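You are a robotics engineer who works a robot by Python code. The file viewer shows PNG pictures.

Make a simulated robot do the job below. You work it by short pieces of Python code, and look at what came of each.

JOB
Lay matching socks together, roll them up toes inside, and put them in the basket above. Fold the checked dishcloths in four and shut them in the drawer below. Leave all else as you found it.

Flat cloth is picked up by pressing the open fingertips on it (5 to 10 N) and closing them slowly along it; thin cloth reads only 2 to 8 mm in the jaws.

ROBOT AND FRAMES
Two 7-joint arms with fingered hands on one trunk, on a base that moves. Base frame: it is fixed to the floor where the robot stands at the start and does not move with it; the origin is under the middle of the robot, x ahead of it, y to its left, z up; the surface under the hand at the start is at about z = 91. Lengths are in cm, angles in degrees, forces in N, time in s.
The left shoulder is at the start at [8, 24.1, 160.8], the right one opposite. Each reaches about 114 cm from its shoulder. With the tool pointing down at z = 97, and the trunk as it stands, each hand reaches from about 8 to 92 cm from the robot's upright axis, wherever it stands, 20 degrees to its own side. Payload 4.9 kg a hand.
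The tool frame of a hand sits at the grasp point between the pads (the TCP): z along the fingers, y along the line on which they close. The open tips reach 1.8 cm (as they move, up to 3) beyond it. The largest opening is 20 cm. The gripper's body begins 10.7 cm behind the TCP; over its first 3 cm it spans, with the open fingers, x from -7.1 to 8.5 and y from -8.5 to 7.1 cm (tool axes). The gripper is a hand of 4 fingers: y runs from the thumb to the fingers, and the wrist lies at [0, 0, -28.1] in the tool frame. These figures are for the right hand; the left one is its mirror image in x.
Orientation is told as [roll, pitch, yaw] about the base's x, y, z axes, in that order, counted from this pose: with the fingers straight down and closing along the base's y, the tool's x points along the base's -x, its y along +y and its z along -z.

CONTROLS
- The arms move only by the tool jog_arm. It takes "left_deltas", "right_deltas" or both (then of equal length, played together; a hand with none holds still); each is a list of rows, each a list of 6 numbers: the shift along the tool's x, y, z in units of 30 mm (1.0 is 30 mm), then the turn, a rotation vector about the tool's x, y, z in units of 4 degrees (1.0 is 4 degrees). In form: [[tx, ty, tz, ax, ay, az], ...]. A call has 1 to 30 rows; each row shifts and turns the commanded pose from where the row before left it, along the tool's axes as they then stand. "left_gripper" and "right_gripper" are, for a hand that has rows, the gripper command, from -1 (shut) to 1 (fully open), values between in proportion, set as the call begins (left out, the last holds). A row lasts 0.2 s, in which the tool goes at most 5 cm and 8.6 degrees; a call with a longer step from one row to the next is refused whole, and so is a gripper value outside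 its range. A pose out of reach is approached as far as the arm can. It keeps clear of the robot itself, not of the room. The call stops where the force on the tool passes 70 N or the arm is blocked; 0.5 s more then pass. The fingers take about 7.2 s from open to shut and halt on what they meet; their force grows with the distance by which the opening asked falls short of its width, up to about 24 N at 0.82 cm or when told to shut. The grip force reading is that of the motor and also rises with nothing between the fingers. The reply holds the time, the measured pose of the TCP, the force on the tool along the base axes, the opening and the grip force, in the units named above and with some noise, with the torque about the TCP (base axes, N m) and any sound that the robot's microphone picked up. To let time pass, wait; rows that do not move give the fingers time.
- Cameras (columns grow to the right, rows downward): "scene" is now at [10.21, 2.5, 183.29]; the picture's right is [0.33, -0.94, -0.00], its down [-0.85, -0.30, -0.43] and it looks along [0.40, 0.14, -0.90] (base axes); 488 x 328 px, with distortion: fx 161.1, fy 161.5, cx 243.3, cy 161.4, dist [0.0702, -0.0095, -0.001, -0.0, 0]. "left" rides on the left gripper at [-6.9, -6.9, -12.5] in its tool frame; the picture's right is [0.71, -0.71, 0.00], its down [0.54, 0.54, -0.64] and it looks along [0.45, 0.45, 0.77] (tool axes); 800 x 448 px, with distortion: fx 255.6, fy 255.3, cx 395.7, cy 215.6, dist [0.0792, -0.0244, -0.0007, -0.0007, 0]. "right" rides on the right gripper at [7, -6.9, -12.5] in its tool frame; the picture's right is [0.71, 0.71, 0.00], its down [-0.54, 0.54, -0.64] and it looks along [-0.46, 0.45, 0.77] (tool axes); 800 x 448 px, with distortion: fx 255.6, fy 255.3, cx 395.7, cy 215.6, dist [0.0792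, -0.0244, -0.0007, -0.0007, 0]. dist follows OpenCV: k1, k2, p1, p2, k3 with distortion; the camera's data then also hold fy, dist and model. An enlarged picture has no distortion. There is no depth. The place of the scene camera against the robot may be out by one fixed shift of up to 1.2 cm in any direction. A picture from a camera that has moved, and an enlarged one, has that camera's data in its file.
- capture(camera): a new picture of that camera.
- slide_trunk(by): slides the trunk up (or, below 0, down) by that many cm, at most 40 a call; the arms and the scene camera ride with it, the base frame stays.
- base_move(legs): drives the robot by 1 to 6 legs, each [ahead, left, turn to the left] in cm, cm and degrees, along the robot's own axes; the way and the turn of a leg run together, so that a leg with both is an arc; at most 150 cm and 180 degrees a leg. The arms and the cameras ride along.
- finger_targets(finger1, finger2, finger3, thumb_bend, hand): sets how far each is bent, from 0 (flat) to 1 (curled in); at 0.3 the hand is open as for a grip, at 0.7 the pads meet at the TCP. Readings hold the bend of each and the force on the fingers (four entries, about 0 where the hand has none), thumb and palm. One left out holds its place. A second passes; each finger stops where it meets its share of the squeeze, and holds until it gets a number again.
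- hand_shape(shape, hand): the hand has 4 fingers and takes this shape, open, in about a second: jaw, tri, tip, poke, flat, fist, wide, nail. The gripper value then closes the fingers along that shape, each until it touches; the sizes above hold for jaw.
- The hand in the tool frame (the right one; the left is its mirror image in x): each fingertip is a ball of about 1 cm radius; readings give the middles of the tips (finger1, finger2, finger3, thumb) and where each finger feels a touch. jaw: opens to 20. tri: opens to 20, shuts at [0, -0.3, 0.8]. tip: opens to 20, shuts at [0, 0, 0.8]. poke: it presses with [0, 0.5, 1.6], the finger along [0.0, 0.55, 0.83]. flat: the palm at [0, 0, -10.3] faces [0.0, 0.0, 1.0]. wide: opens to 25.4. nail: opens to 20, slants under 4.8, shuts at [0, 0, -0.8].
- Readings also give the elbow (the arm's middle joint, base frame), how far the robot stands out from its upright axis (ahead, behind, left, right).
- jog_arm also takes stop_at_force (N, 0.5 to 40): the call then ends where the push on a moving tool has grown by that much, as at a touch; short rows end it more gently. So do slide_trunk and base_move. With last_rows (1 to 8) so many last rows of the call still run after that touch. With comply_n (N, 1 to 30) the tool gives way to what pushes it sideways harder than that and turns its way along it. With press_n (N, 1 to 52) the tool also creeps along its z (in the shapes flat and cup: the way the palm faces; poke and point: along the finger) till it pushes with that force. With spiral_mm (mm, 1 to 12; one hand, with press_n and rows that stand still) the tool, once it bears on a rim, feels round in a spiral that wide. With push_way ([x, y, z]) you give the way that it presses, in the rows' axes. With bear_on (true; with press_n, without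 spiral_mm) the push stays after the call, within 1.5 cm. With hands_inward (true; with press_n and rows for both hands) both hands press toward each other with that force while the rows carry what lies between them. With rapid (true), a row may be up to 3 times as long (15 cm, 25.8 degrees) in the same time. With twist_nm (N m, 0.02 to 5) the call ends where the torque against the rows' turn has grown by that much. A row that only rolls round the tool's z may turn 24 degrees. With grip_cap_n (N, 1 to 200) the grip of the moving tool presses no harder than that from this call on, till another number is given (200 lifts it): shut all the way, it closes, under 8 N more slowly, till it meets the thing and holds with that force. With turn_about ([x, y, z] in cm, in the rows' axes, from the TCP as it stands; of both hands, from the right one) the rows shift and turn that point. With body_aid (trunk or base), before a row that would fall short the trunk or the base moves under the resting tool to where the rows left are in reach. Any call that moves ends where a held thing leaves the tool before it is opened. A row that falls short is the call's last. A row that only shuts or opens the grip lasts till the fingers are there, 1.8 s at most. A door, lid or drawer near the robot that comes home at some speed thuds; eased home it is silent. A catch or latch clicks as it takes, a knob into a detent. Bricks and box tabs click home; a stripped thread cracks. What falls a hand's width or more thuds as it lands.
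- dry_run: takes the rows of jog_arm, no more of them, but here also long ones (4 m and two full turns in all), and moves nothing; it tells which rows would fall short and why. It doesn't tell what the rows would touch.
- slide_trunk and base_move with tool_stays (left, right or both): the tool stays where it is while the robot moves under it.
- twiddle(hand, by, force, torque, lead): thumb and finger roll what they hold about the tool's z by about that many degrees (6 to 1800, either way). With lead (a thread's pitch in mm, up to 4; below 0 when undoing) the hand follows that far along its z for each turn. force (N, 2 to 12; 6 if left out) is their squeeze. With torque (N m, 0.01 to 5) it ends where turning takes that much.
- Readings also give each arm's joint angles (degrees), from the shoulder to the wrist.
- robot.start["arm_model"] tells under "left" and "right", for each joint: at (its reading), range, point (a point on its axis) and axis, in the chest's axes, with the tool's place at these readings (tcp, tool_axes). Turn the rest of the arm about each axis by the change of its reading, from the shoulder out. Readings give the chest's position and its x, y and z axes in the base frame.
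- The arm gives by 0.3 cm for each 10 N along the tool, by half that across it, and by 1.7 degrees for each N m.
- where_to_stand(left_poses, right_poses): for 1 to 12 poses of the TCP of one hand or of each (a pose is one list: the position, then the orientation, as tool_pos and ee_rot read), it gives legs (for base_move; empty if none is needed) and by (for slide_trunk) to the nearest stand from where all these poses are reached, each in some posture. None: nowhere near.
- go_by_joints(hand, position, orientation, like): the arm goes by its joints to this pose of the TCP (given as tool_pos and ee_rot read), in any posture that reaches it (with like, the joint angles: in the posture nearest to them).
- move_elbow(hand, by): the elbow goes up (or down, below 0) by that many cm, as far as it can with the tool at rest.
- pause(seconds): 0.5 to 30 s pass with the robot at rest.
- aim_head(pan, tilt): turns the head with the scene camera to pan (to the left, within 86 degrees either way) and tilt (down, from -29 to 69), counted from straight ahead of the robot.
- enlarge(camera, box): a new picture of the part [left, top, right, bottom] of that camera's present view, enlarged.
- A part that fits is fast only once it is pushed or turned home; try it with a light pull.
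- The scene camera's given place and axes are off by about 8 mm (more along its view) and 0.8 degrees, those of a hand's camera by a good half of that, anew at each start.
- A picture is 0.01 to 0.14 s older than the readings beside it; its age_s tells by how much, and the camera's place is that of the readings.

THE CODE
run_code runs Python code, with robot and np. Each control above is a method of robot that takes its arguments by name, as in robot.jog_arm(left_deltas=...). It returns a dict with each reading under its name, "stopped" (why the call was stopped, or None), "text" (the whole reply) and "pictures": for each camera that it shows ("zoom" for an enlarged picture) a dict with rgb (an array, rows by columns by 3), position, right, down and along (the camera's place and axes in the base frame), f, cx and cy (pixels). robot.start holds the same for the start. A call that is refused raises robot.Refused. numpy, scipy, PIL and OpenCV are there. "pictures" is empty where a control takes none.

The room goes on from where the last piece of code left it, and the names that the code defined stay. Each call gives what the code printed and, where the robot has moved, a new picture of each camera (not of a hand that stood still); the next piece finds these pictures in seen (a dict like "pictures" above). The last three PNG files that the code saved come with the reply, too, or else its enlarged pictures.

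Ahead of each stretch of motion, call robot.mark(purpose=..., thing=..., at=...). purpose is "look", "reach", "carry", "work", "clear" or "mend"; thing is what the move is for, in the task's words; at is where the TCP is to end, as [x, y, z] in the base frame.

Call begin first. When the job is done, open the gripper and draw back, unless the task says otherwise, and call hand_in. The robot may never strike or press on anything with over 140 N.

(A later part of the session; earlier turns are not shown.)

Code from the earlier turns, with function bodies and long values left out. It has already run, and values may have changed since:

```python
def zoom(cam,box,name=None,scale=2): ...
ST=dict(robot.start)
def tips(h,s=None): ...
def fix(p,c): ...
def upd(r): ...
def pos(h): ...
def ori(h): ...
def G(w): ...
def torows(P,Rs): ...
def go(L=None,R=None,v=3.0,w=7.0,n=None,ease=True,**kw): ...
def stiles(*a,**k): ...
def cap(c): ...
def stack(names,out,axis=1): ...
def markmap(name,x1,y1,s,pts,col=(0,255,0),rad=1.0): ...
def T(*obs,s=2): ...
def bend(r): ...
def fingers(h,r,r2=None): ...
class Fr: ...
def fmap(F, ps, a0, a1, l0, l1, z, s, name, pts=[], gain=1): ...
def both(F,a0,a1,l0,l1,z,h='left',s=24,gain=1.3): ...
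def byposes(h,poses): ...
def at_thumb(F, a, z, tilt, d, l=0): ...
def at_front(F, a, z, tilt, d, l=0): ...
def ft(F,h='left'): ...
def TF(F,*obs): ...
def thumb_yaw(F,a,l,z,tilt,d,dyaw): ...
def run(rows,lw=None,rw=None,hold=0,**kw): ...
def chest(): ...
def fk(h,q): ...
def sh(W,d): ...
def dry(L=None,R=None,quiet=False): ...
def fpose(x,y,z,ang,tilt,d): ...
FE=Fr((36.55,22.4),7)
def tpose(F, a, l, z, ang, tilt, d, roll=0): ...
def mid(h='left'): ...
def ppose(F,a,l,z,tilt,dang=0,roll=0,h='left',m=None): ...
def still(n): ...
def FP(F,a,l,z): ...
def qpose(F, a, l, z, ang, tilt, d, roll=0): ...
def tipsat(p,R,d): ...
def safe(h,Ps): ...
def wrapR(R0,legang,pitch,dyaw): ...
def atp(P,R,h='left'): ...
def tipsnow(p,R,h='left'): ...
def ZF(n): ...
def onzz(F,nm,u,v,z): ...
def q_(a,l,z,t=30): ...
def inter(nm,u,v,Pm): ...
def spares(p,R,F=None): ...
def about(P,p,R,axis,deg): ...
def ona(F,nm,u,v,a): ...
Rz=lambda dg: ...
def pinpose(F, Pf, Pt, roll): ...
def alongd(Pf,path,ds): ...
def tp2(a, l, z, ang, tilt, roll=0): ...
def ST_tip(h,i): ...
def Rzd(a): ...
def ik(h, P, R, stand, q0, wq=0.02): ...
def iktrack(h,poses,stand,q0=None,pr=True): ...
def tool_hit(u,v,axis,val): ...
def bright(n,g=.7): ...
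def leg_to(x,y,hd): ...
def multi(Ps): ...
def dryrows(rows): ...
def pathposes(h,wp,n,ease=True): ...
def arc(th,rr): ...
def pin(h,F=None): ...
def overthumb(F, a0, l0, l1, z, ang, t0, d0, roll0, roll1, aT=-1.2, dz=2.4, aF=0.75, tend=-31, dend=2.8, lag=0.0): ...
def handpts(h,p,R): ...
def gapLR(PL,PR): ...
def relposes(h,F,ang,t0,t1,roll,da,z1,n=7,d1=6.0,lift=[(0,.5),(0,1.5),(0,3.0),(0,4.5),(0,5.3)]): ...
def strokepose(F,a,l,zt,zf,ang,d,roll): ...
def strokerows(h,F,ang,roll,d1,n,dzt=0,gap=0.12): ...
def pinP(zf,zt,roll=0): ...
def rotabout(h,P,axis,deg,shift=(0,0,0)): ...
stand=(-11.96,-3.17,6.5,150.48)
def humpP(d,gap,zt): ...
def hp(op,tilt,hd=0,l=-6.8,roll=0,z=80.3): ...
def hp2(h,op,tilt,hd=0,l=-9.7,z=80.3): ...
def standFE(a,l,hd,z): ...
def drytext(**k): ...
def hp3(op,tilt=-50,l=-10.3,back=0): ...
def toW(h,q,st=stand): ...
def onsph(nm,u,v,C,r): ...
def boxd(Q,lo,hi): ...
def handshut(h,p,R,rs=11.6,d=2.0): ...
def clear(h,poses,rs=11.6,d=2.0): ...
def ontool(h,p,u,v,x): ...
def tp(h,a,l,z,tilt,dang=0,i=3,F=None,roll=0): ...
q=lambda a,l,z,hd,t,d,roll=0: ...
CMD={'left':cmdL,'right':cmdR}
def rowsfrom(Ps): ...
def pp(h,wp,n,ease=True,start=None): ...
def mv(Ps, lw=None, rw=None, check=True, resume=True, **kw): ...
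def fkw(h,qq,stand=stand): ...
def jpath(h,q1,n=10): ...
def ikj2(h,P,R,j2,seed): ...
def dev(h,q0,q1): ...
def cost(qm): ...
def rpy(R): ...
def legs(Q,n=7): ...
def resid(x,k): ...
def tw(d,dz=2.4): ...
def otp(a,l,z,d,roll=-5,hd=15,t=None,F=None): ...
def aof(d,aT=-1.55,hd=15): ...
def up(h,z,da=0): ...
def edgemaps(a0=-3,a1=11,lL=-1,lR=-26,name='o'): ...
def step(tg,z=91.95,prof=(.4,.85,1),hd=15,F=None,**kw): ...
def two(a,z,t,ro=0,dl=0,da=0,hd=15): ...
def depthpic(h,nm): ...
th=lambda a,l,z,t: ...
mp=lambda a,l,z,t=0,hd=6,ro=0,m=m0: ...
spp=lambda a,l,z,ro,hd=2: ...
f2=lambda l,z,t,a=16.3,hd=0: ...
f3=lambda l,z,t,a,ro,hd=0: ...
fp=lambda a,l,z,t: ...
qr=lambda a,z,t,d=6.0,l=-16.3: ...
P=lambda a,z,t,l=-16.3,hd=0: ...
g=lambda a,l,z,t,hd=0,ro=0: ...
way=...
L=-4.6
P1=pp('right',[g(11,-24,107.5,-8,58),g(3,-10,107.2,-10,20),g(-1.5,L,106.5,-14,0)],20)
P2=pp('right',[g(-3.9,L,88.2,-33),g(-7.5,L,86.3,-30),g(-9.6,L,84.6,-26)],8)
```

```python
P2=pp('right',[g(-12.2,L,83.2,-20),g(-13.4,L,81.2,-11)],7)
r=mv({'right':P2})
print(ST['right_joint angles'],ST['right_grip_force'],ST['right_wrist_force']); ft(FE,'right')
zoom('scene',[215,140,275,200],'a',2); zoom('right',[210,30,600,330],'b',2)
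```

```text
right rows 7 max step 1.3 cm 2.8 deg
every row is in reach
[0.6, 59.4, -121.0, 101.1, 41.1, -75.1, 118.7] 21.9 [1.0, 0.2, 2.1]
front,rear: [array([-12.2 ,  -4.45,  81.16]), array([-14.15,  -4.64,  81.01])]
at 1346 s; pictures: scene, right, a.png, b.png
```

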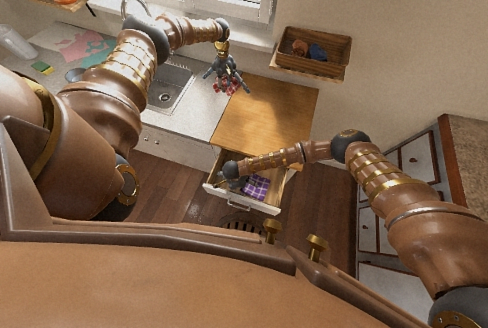

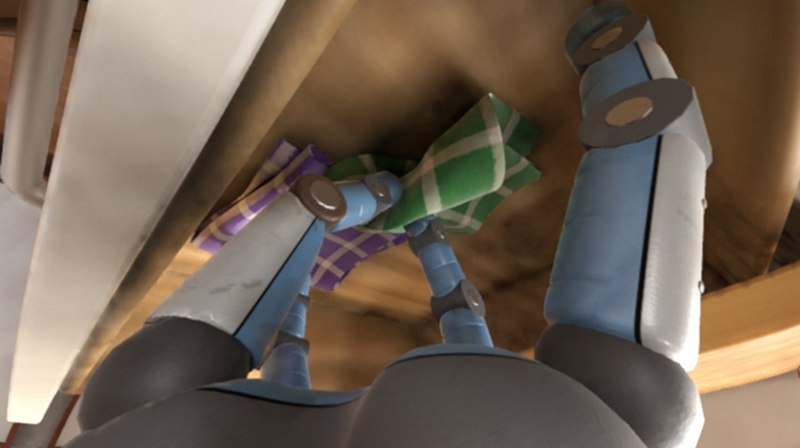

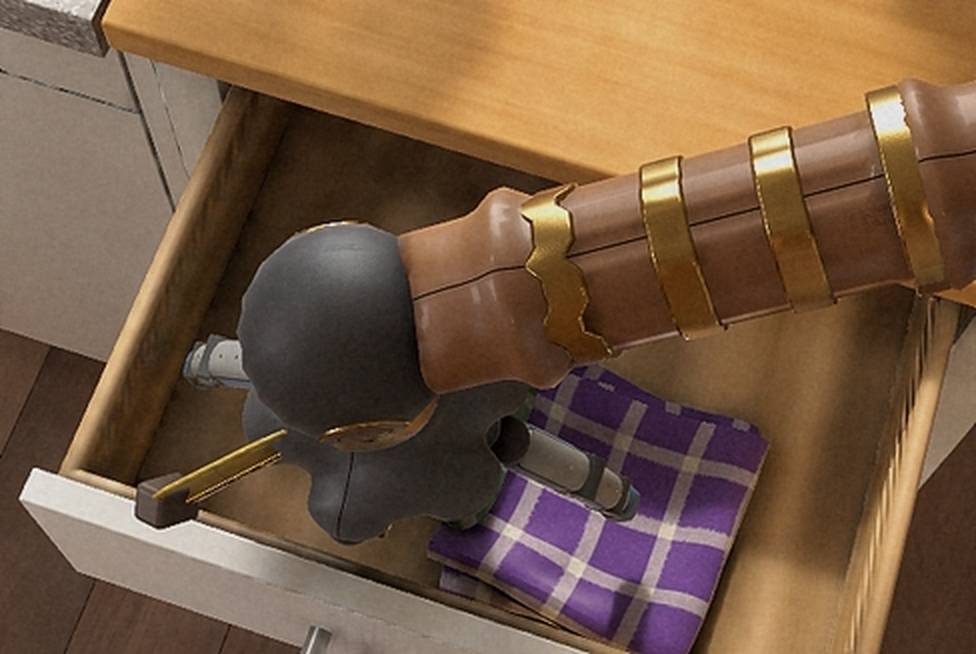

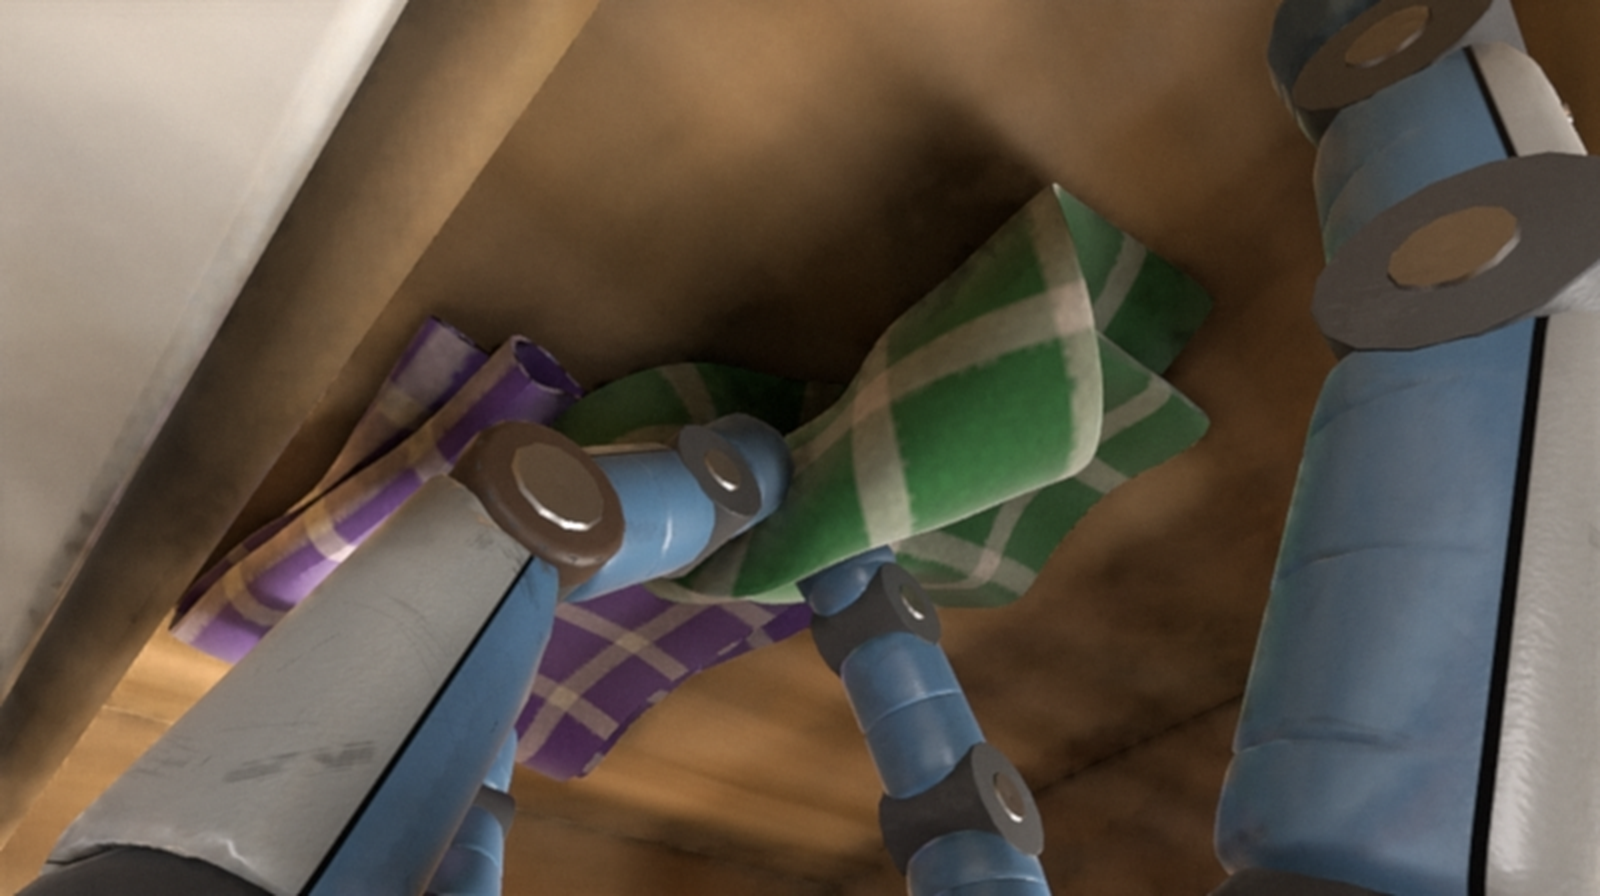

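```python
P2=pp('right',[g(-13.8,L,79.2,-5)],4)
r=mv({'right':P2})
print(ST['right_joint angles'],ST['right_grip_force'],ST['right_wrist_force'],ST['right_bend'],ST['right_fingertips']); ft(FE,'right')
zoom('right',[210,30,600,330],'b',2)
```

```text
right rows 4 max step 0.6 cm 1.9 deg
every row is in reach
[1.1, 58.6, -120.3, 97.2, 46.9, -70.7, 113.3] 22.0 [0.4, -0.1, 2.2] [0.26, 0.68, 0.26, 0.7] [[11.58, -0.05, 0.61], [0.16, 1.19, 1.05], [-11.55, 0.04, 0.62], [-0.02, -0.75, 0.83]]
front,rear: [array([-12.62,  -4.46,  79.03]), array([-14.57,  -4.64,  79.08])]
at 1347 s; pictures: scene, right, b.png
```

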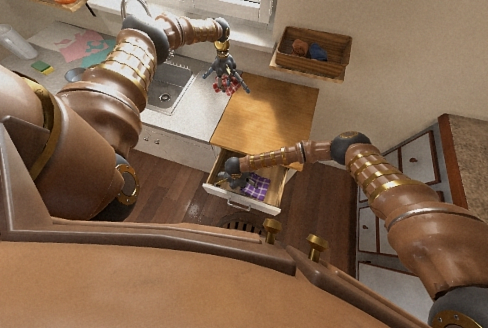

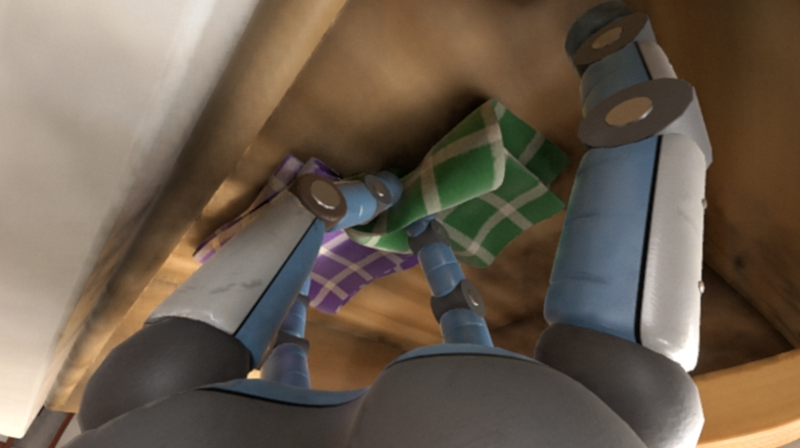

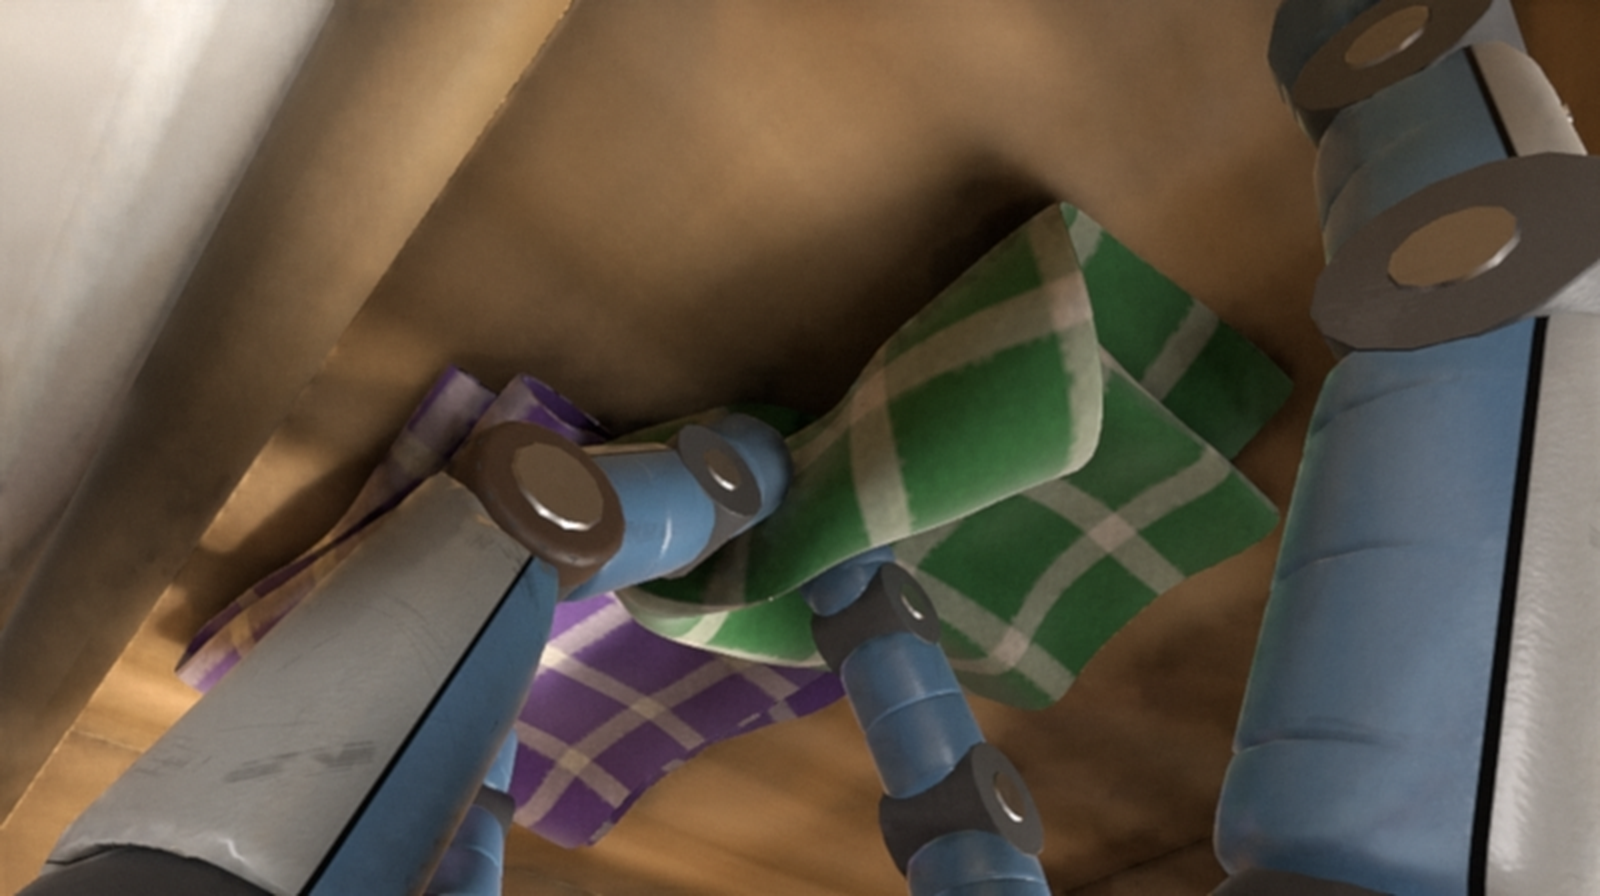

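```python
p=zoom('right',[290,70,600,330])
p=fix(p,'right') if False else p
fmap(FE,cap('right'),-24,4,-22,8,76.0,28,'o',tips('right'),1.4)
```

```text
at 1347 s; pictures: o.png
```

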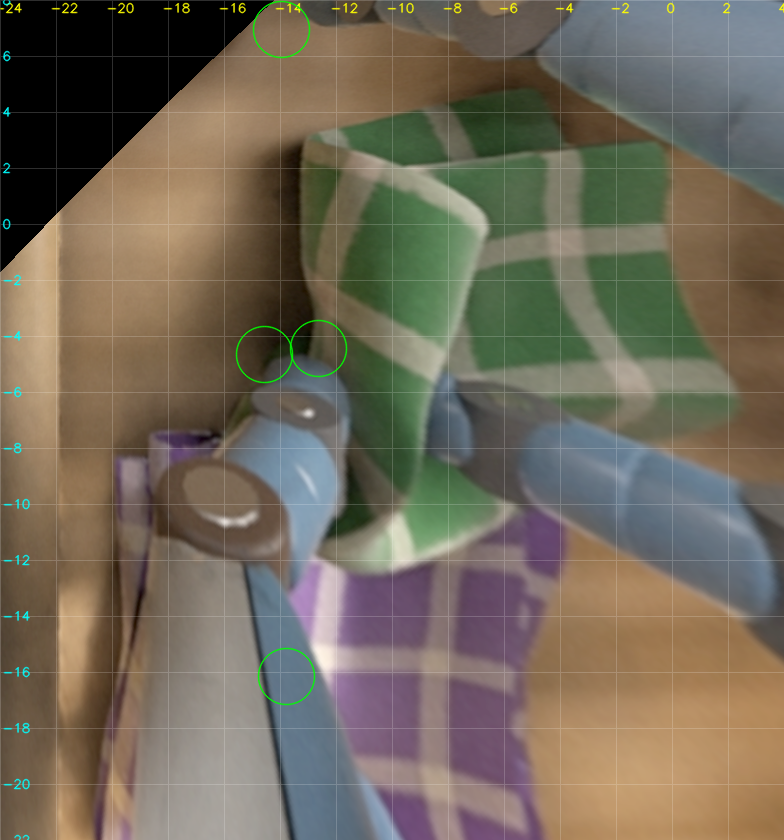

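```python
robot.mark(purpose='clear',thing='green checked dishcloth',at=[float(x) for x in g(-13,L-3,87,0)[0]])
r=upd(robot.finger_targets(finger2=.6,thumb_bend=.645,hand='right')); print(ST['right_fingertips']); ft(FE,'right')
CMD['right']=(pos('right'),ori('right'))
K=pos('right')+ori('right')@np.array([0,-6.3,-4.5])
Ps=[rotabout('right',K,FE.v,dg,(0,0,dz)) for dg,dz in [(5,.7),(10,1.6),(15,2.8),(17,4.4),(15,6.4),(11,8.0),(8,8.8)]]
clear('right',Ps,11.6,4.4)
zoom('right',[210,30,600,330],'b',2)
```

```text
[[11.58, -0.05, 0.61], [0.04, 2.87, 1.06], [-11.55, 0.04, 0.62], [0.02, -2.31, 0.76]]
front,rear: [array([-10.84,  -4.59,  79.14]), array([-16.03,  -4.62,  78.98])]
[-14.2  -4.6  79.3] {'panel': -0.4, 'table': 6.7, 'rwall': 11.9, 'lwall': 1.4, 'floor': 3.2}
[-14.6  -4.6  79.6] {'panel': -0.4, 'table': 6.6, 'rwall': 11.9, 'lwall': 1.4, 'floor': 3.4}
[-15.2  -4.6  80.4] {'panel': -0.4, 'table': 6.3, 'rwall': 11.9, 'lwall': 1.4, 'floor': 3.9}
[-15.4  -4.6  81.8] {'panel': -0.4, 'table': 6.5, 'rwall': 11.9, 'lwall': 1.4, 'floor': 5.3}
[-15.2  -4.6  84. ] {'panel': 0.7, 'table': 6.5, 'rwall': 11.9, 'lwall': 1.4, 'floor': 7.5}
[-14.8  -4.6  85.9] {'panel': 1.6, 'table': 6.3, 'rwall': 11.9, 'lwall': 1.4, 'floor': 9.7}
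[-14.4  -4.6  87.1] {'panel': 2.1, 'table': 6.3, 'rwall': 11.9, 'lwall': 1.7, 'floor': 10.9}
at 1348 s; pictures: scene, right, b.png
```

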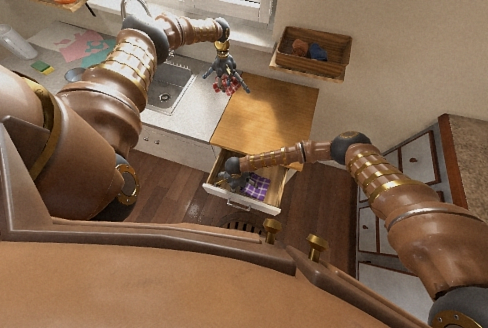

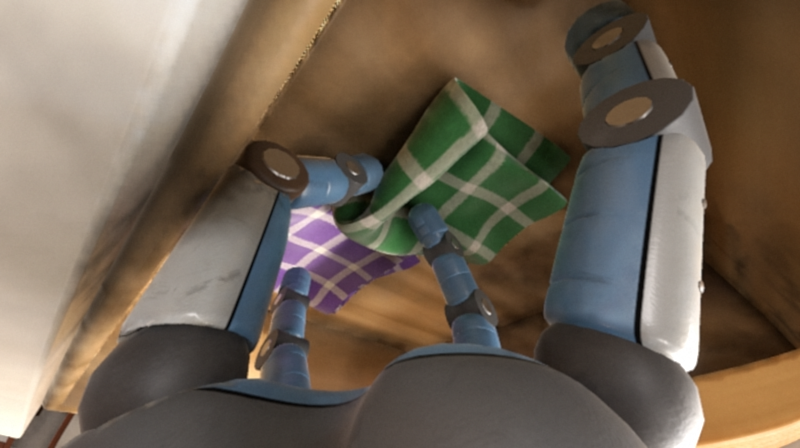

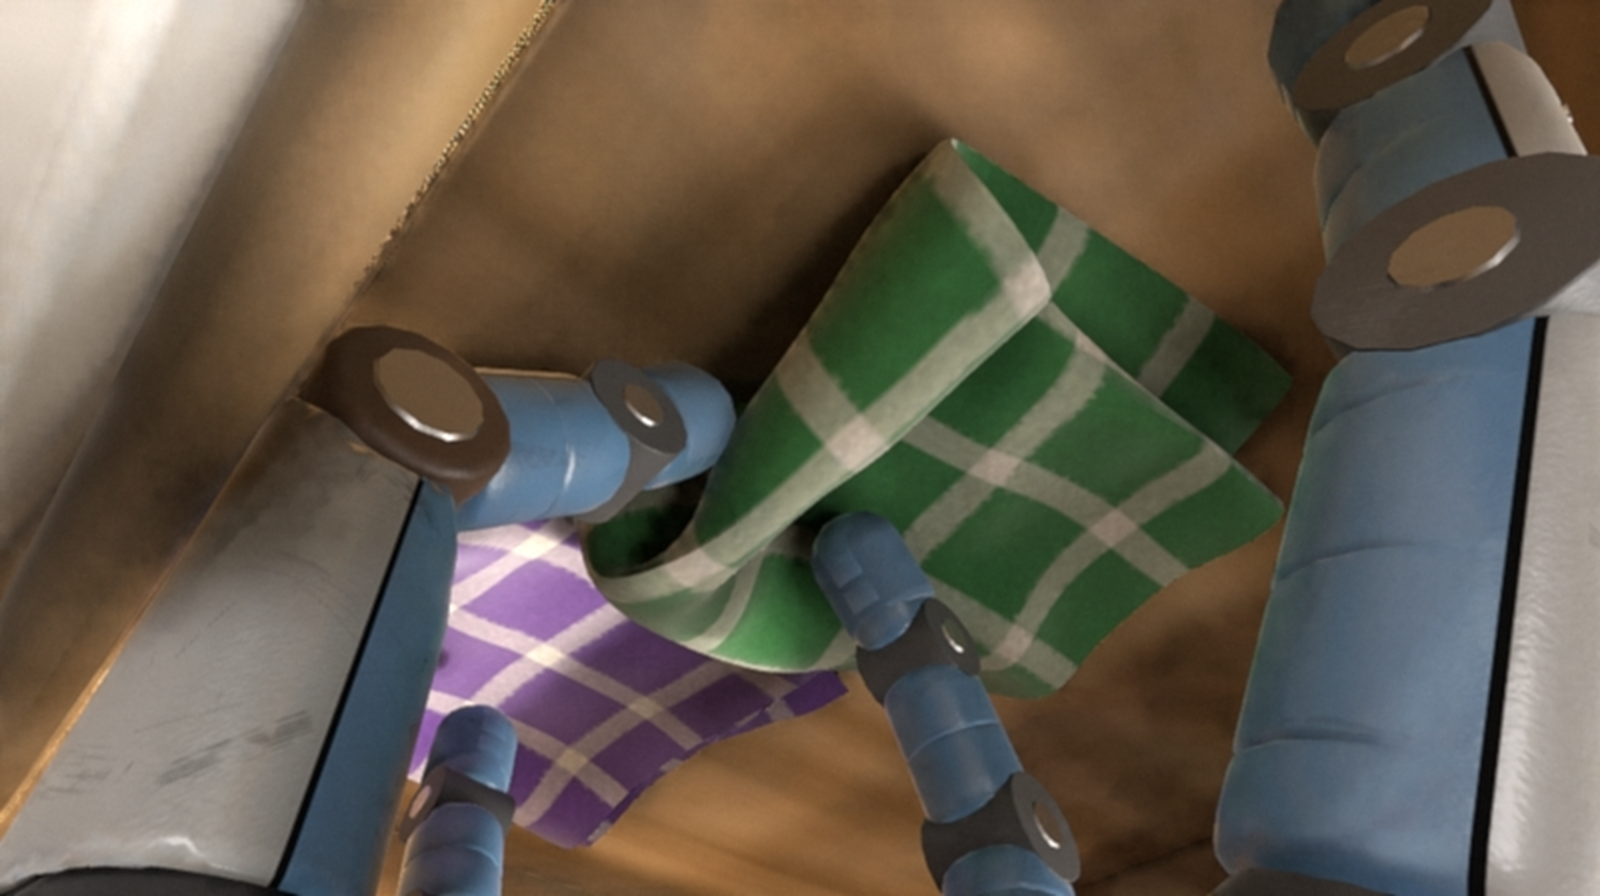

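```python
Ps=[rotabout('right',K,FE.v,dg,FE.u*da+[0,0,dz]) for dg,dz,da in [(6,.6,.05),(12,1.2,.1),(18,2.0,.1),(21,3.4,.1),(20,5.4,0),(16,7.4,0),(11,9.0,0),(7,10,0)]]
print([FE.of(p+R@np.array(ST['right_fingertips'][1])).round(1) for p,R in Ps])
iktrack('right',Ps,stand)
r=mv({'right':Ps})
print(ST['right_joint angles'],ST['right_wrist_force']); ft(FE,'right')
zoom('right',[210,30,600,330],'b',2); fmap(FE,cap('right'),-24,4,-22,8,76.0,28,'o',tips('right'),1.4)
```

```text
[array([-11.3,  -4.6,  78.8]), array([-11.9,  -4.6,  78.4]), array([-12.7,  -4.6,  78.4]), array([-13.1,  -4.6,  79.4]), array([-13. ,  -4.6,  81.5]), array([-12.5,  -4.6,  84.1]), array([-11.9,  -4.6,  86.4]), array([-11.5,  -4.6,  88. ])]
[   5.   53. -114.   94.   50.  -74.  102.] 0.0 [ 34. -22. 122.]
[   7.   49. -110.   91.   54.  -75.   95.] 0.0 [ 32. -23. 120.]
[   8.   47. -106.   88.   60.  -77.   89.] 0.0 [ 31. -23. 119.]
[   8.   47. -105.   88.   63.  -79.   87.] 0.0 [ 31. -23. 119.]
[   8.   49. -105.   92.   63.  -80.   89.] 0.0 [ 32. -23. 120.]
[   9.   51. -106.   97.   60.  -81.   94.] 0.0 [ 34. -24. 122.]
[   8.   54. -107.  101.   57.  -82.  100.] 0.0 [ 35. -23. 123.]
[   7.   56. -109.  104.   54.  -83.  104.] 0.0 [ 36. -23. 125.]
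right rows 8 max step 2.4 cm 6.0 deg
every row is in reach
[4.2, 64.9, -114.8, 105.7, 59.6, -74.6, 110.5] [0.3, -0.5, -0.1]
front,rear: [array([-11.01,  -4.62,  88.39]), array([-16.93,  -4.65,  88.42])]
at 1350 s; pictures: scene, right, b.png, o.png
```

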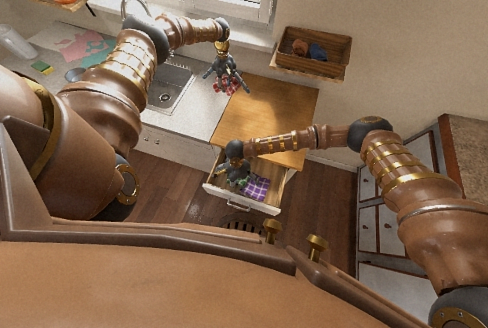

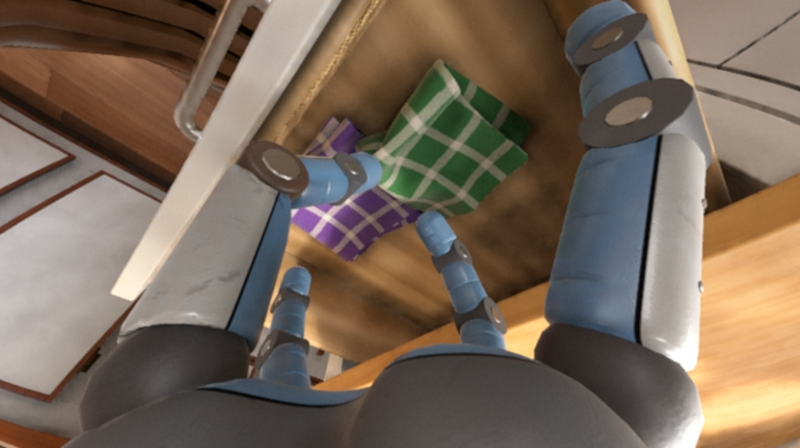

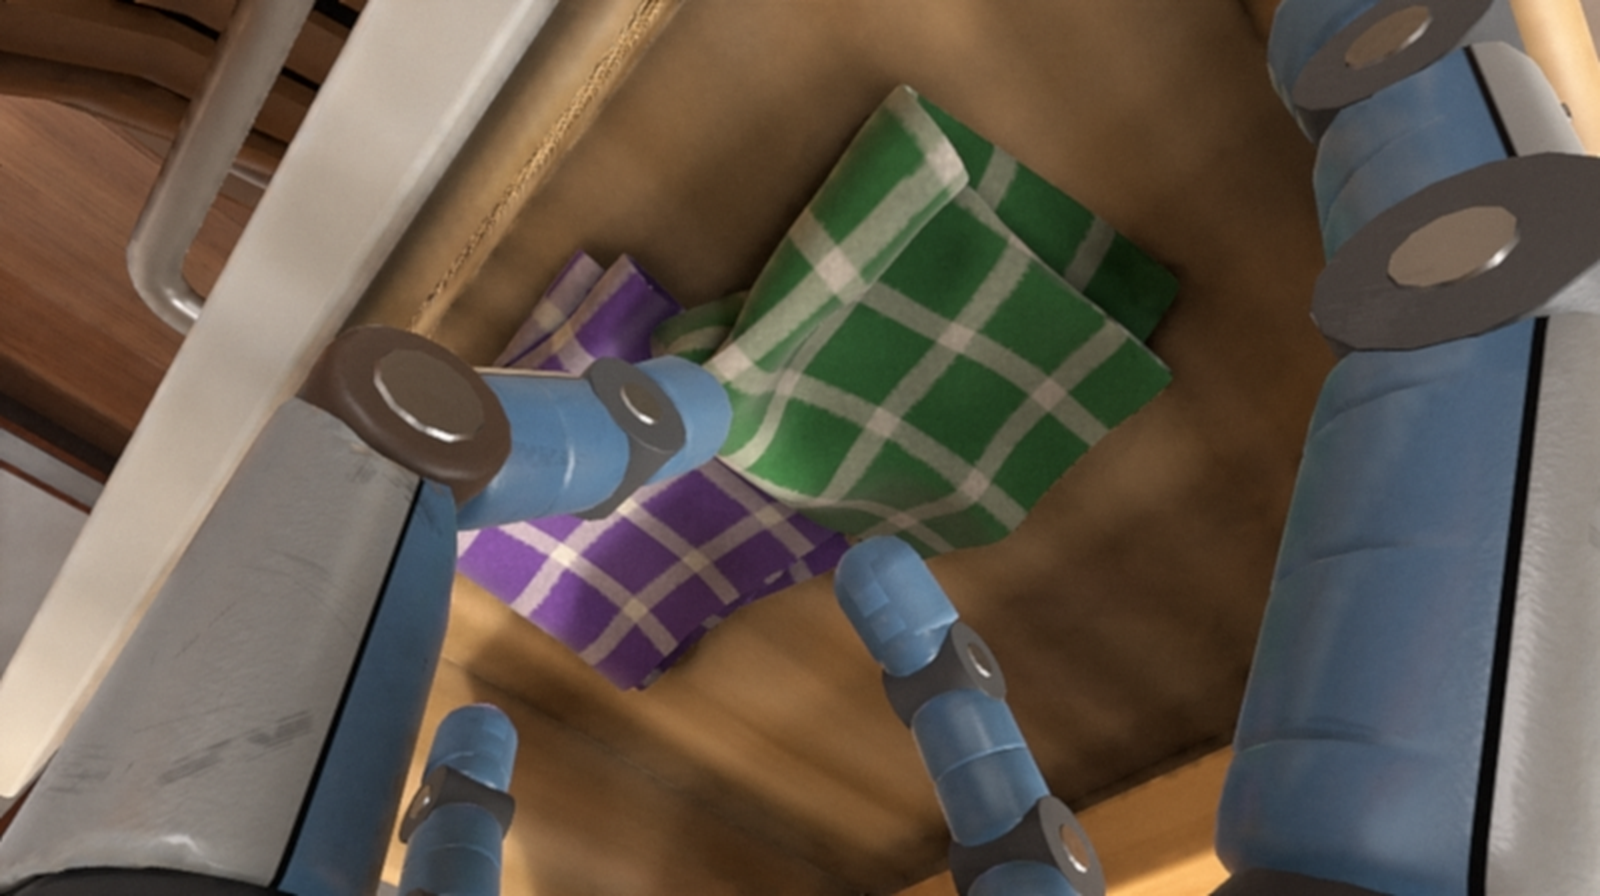

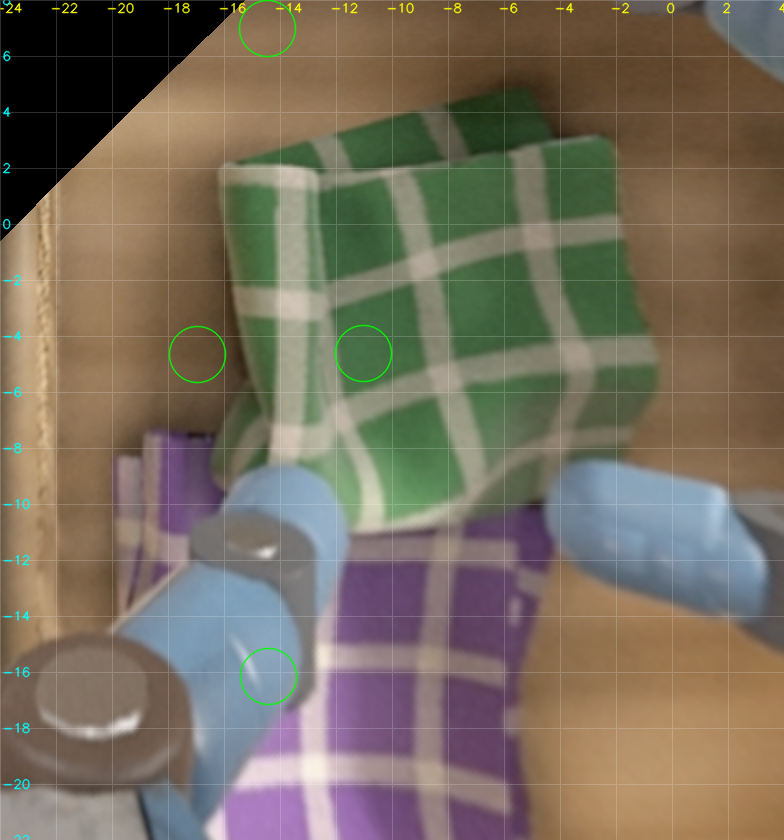

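```python
zoom('scene',[222,163,258,199],'a',2); zoom('right',[340,50,540,240],'b',2)
```

```text
at 1350 s; pictures: a.png, b.png
```

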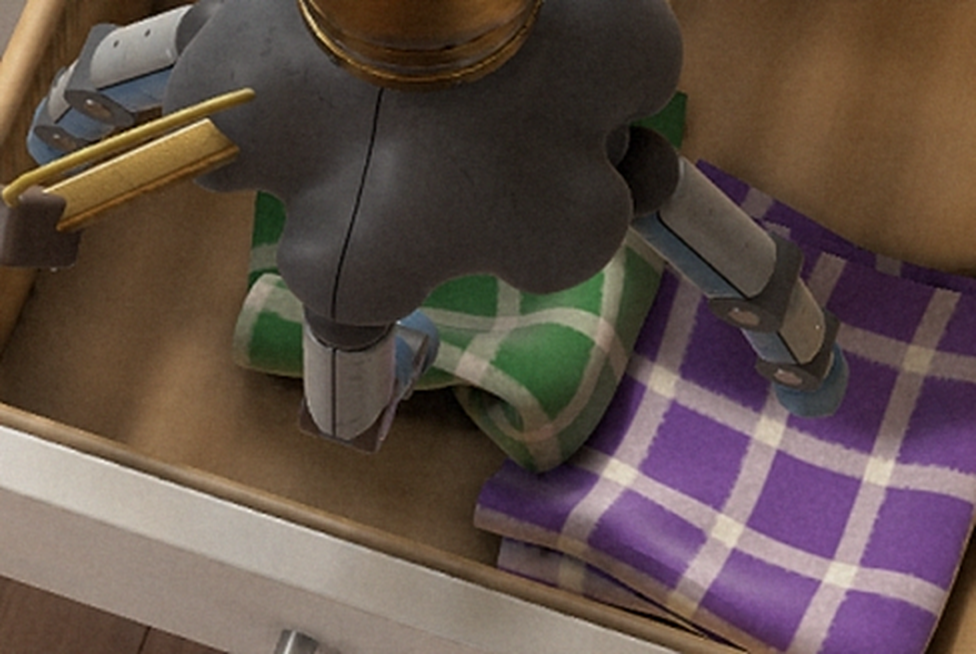

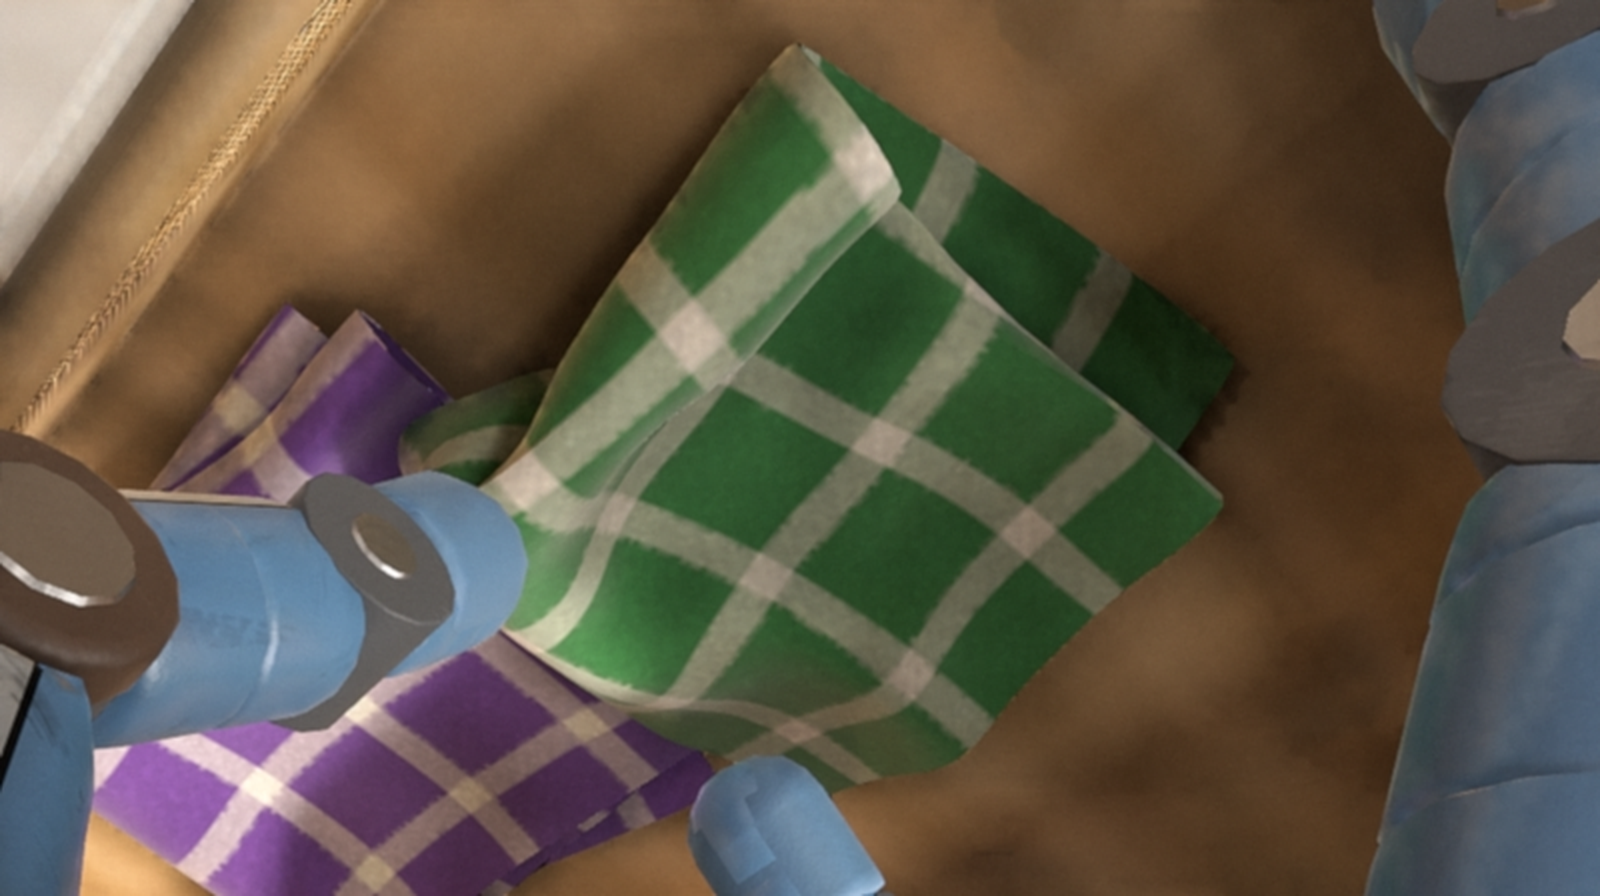

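```python
sp=lambda a,l,z,ro=-20,t=0,hd=0: tp('right',a,l,z,t,hd,0,None,ro)
E=sp(-9.3,-0.6,77.2)
print([FE.of(E[0]+E[1]@np.array(t)).round(1) for t in ST['right_fingertips']])
P1=pp('right',[sp(-9.8,0.5,82.5,-15,1),E],9)
clear('right',P1[::2]+[sp(-9.3,4,76.2)],11.6,5.5)
iktrack('right',P1[::2]+[sp(-9.3,4,76.2)],stand)
robot.mark(purpose='mend',thing='green checked dishcloth',at=[float(x) for x in sp(-9.3,3.8,76.2)[0]])
r=mv({'right':P1})
print(ST['right_joint angles'],ST['right_wrist_force'],ST['right_finger forces'],[FE.of(t).round(1) for t in tips('right')])
fmap(FE,cap('right'),-24,4,-22,8,76.0,28,'o',tips('right'),1.4)
```

```text
[array([-9.3, -0.6, 77.2]), array([ -5.8, -11.5,  81. ]), array([ -9.2, -22.3,  85.1]), array([-11.8, -11.6,  80.9])]
[-13.9  -5.2  88.3] {'panel': 2.9, 'table': 5.9, 'rwall': 11.6, 'lwall': 2.7, 'floor': 12.2}
[-11.6  -8.2  87.6] {'panel': 4.4, 'table': 3.5, 'rwall': 8.9, 'lwall': 5.1, 'floor': 10.2}
[-10.  -10.4  85.8] {'panel': 4.4, 'table': 1.7, 'rwall': 6.9, 'lwall': 7.3, 'floor': 7.2}
[ -9.4 -11.3  83.2] {'panel': 4.2, 'table': 1.2, 'rwall': 5.8, 'lwall': 7.6, 'floor': 3.6}
[ -9.3 -11.5  81. ] {'panel': 4.3, 'table': 1.5, 'rwall': 5.7, 'lwall': 7.7, 'floor': 1.0}
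[-9.3 -6.9 80. ] {'panel': 3.9, 'table': 1.6, 'rwall': 10.3, 'lwall': 3.1, 'floor': 0.0}
[   5.   62. -112.  104.   59.  -78.  107.] 0.0 [ 38. -21. 128.]
[   5.   62. -113.  101.   61.  -82.  104.] 0.0 [ 38. -22. 128.]
[   3.   63. -114.   96.   63.  -85.  103.] 0.0 [ 38. -20. 129.]
[  -0.   61. -114.   90.   63.  -86.  101.] 0.0 [ 37. -18. 128.]
[  -2.   59. -115.   86.   62.  -86.  100.] 0.0 [ 36. -17. 126.]
[ -10.   58. -111.   78.   64.  -86.   99.] 0.0 [ 34. -12. 126.]
right rows 9 max step 2.0 cm 3.2 deg
every row is in reach
[-4.1, 63.8, -119.0, 87.1, 67.1, -82.4, 103.1] [-1.3, 0.4, 2.2] [0.0, 0.0, 0.0, 0.1, 0.0, 0.1] [array([-9.5, -0.6, 77.2]), array([ -6. , -11.6,  81. ]), array([ -9.4, -22.4,  85.2]), array([-11.9, -11.7,  80.9])]
at 1352 s; pictures: scene, right, o.png
```

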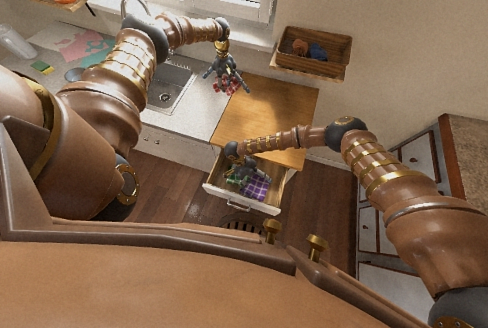

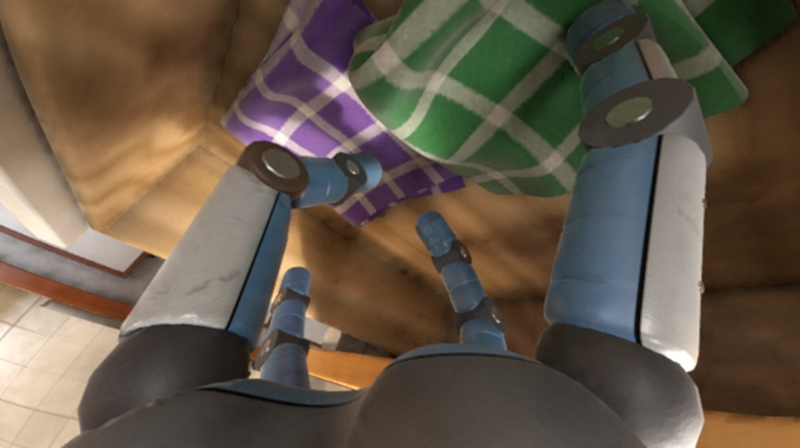

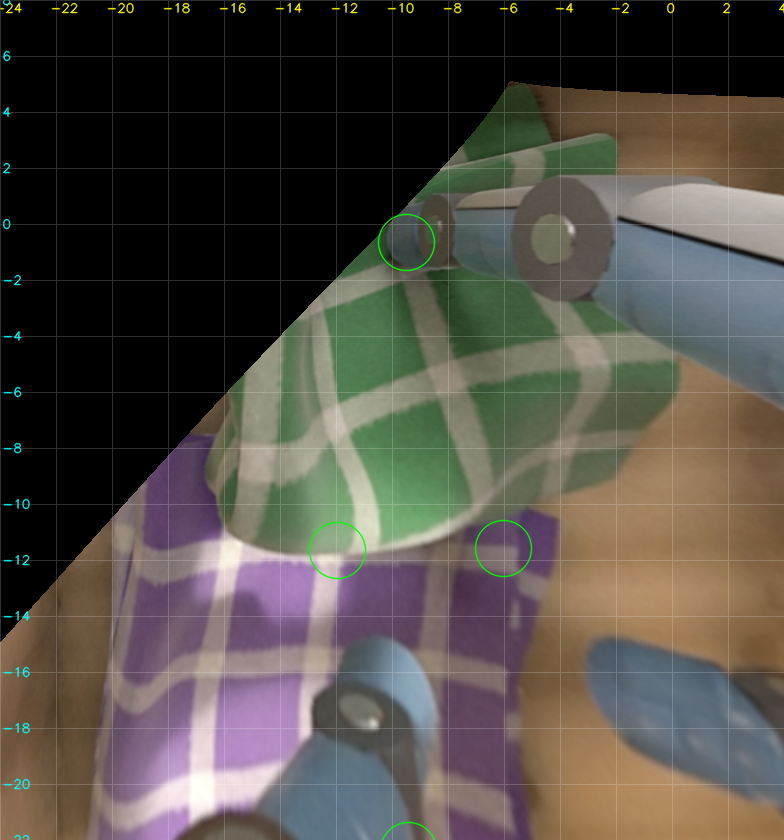

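```python
r=mv({'right':[sp(-9.3,-0.6,76.7),sp(-9.3,-0.55,76.35)]},check=False,stop_at_force=6)
print(ST['right_wrist_force'],ST['right_finger forces'],ST['right_fingertips'][0],[FE.of(t).round(2) for t in tips('right')][0])
```

```text
right rows 2 max step 0.5 cm 0.0 deg
STOPPED: stopped in row 2 (right hand): the force on the tool changed by as much as was asked; the commanded pose now lies on the row's line, as far along as the tool got
[0.5, -0.3, 0.6] [0.0, 0.1, 0.0, 0.0, 0.0, 0.0] [11.46, -0.04, 0.75] [-9.42 -0.69 77.01]
at 1353 s; pictures: scene
```

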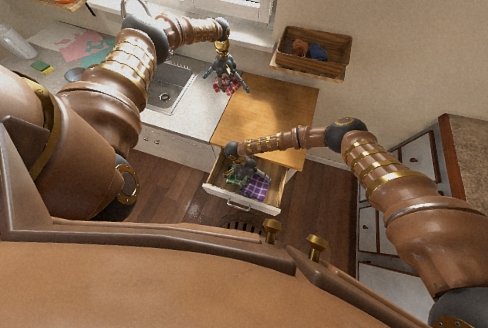

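```python
r=mv({'right':[sp(-9.3,-0.55,76.65)]},check=False)
print(ST['right_wrist_force'],ST['right_finger forces'],ST['right_fingertips'][0],[FE.of(t).round(2) for t in tips('right')][0])
```

```text
right rows 1 max step 0.4 cm 0.5 deg
[-0.9, -3.3, 6.7] [0.0, 0.0, 0.0, 0.1, 0.1, 0.0] [11.44, 0.02, 0.63] [-9.3  -0.51 77.1 ]
at 1354 s; pictures: scene
```

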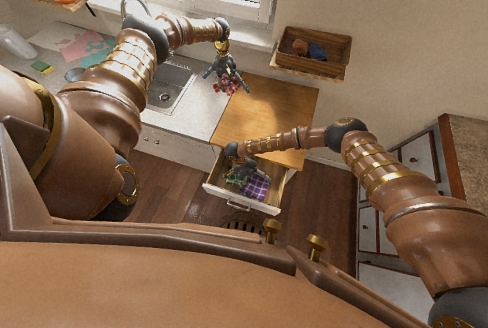

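```python
print(r['text'])
Fw=np.array(ST['right_wrist_force']); M=np.array(ST['right_moment'])
for i,t in enumerate(tips('right')): print(i,np.cross((t-pos('right'))/100,Fw).round(2))
print(M)
zoom('right',[500,0,700,150],'b',2)
```

```text
clock: 1354.1
left_tool_pos: [69.08, 46.06, 99.47]
left_ee_rot: [-2.1, -0.1, -87.9]
left_wrist_force: [-1.6, 0.3, 0.8]
left_moment: [0.21, -0.15, -0.03]
left_width: 3.76
left_grip_force: 0.1
left_shape: tip
left_bend: [0.0, 0.63, 0.0, 0.63]
left_finger forces: [0.0, 0.0, 0.1, 0.0, 0.0, 0.1]
left_fingertips: [[-14.56, 0.04, -1.33], [0.03, 2.8, 0.83], [14.66, 0.1, -1.27], [0.02, -2.9, 0.82]]
left_joint angles: [30.9, 82.5, -114.8, 43.8, 103.4, -69.3, 7.6]
left_elbow: [30.8, 45.6, 142.9]
right_tool_pos: [28.67, 10.24, 81.46]
right_ee_rot: [0.2, -19.2, -82.9]
right_wrist_force: [-0.9, -3.3, 6.7]
right_moment: [0.87, -0.09, 0.11]
right_width: 10.15
right_grip_force: 0.1
right_shape: fingers
right_bend: [0.27, 0.6, 0.26, 0.64]
right_finger forces: [0.0, 0.0, 0.0, 0.1, 0.1, 0.0]
right_fingertips: [[11.44, 0.02, 0.63], [0.0, 3.42, 0.77], [-11.55, 0.04, 0.62], [-0.05, -2.5, 0.93]]
right_joint angles: [-3.8, 63.5, -119.1, 87.3, 65.7, -81.6, 103.1]
right_elbow: [36.7, -15.5, 128.7]
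right joints allow a turn about the tool's z of: [110.0, -280.0]
trunk travel left (down, up): [-52.3, 31.7]
robot x, y, heading: [-11.96, -3.17, 6.5]
stands out: [94.0, 30.0, 55.0, 32.0]
chest position: [-11.14, -2.66, 150.46]
chest axes: [[0.9937, 0.1121, -0.0049], [-0.1121, 0.9937, -0.0015], [0.0047, 0.0021, 1.0]]
head pan, tilt: [19.4, 64.6]
0 [0.56 0.13 0.14]
1 [-0.01 -0.22 -0.11]
2 [-0.63 -0.12 -0.15]
3 [-0.07  0.17  0.07]
[ 0.87 -0.09  0.11]
at 1354 s; pictures: b.png
```

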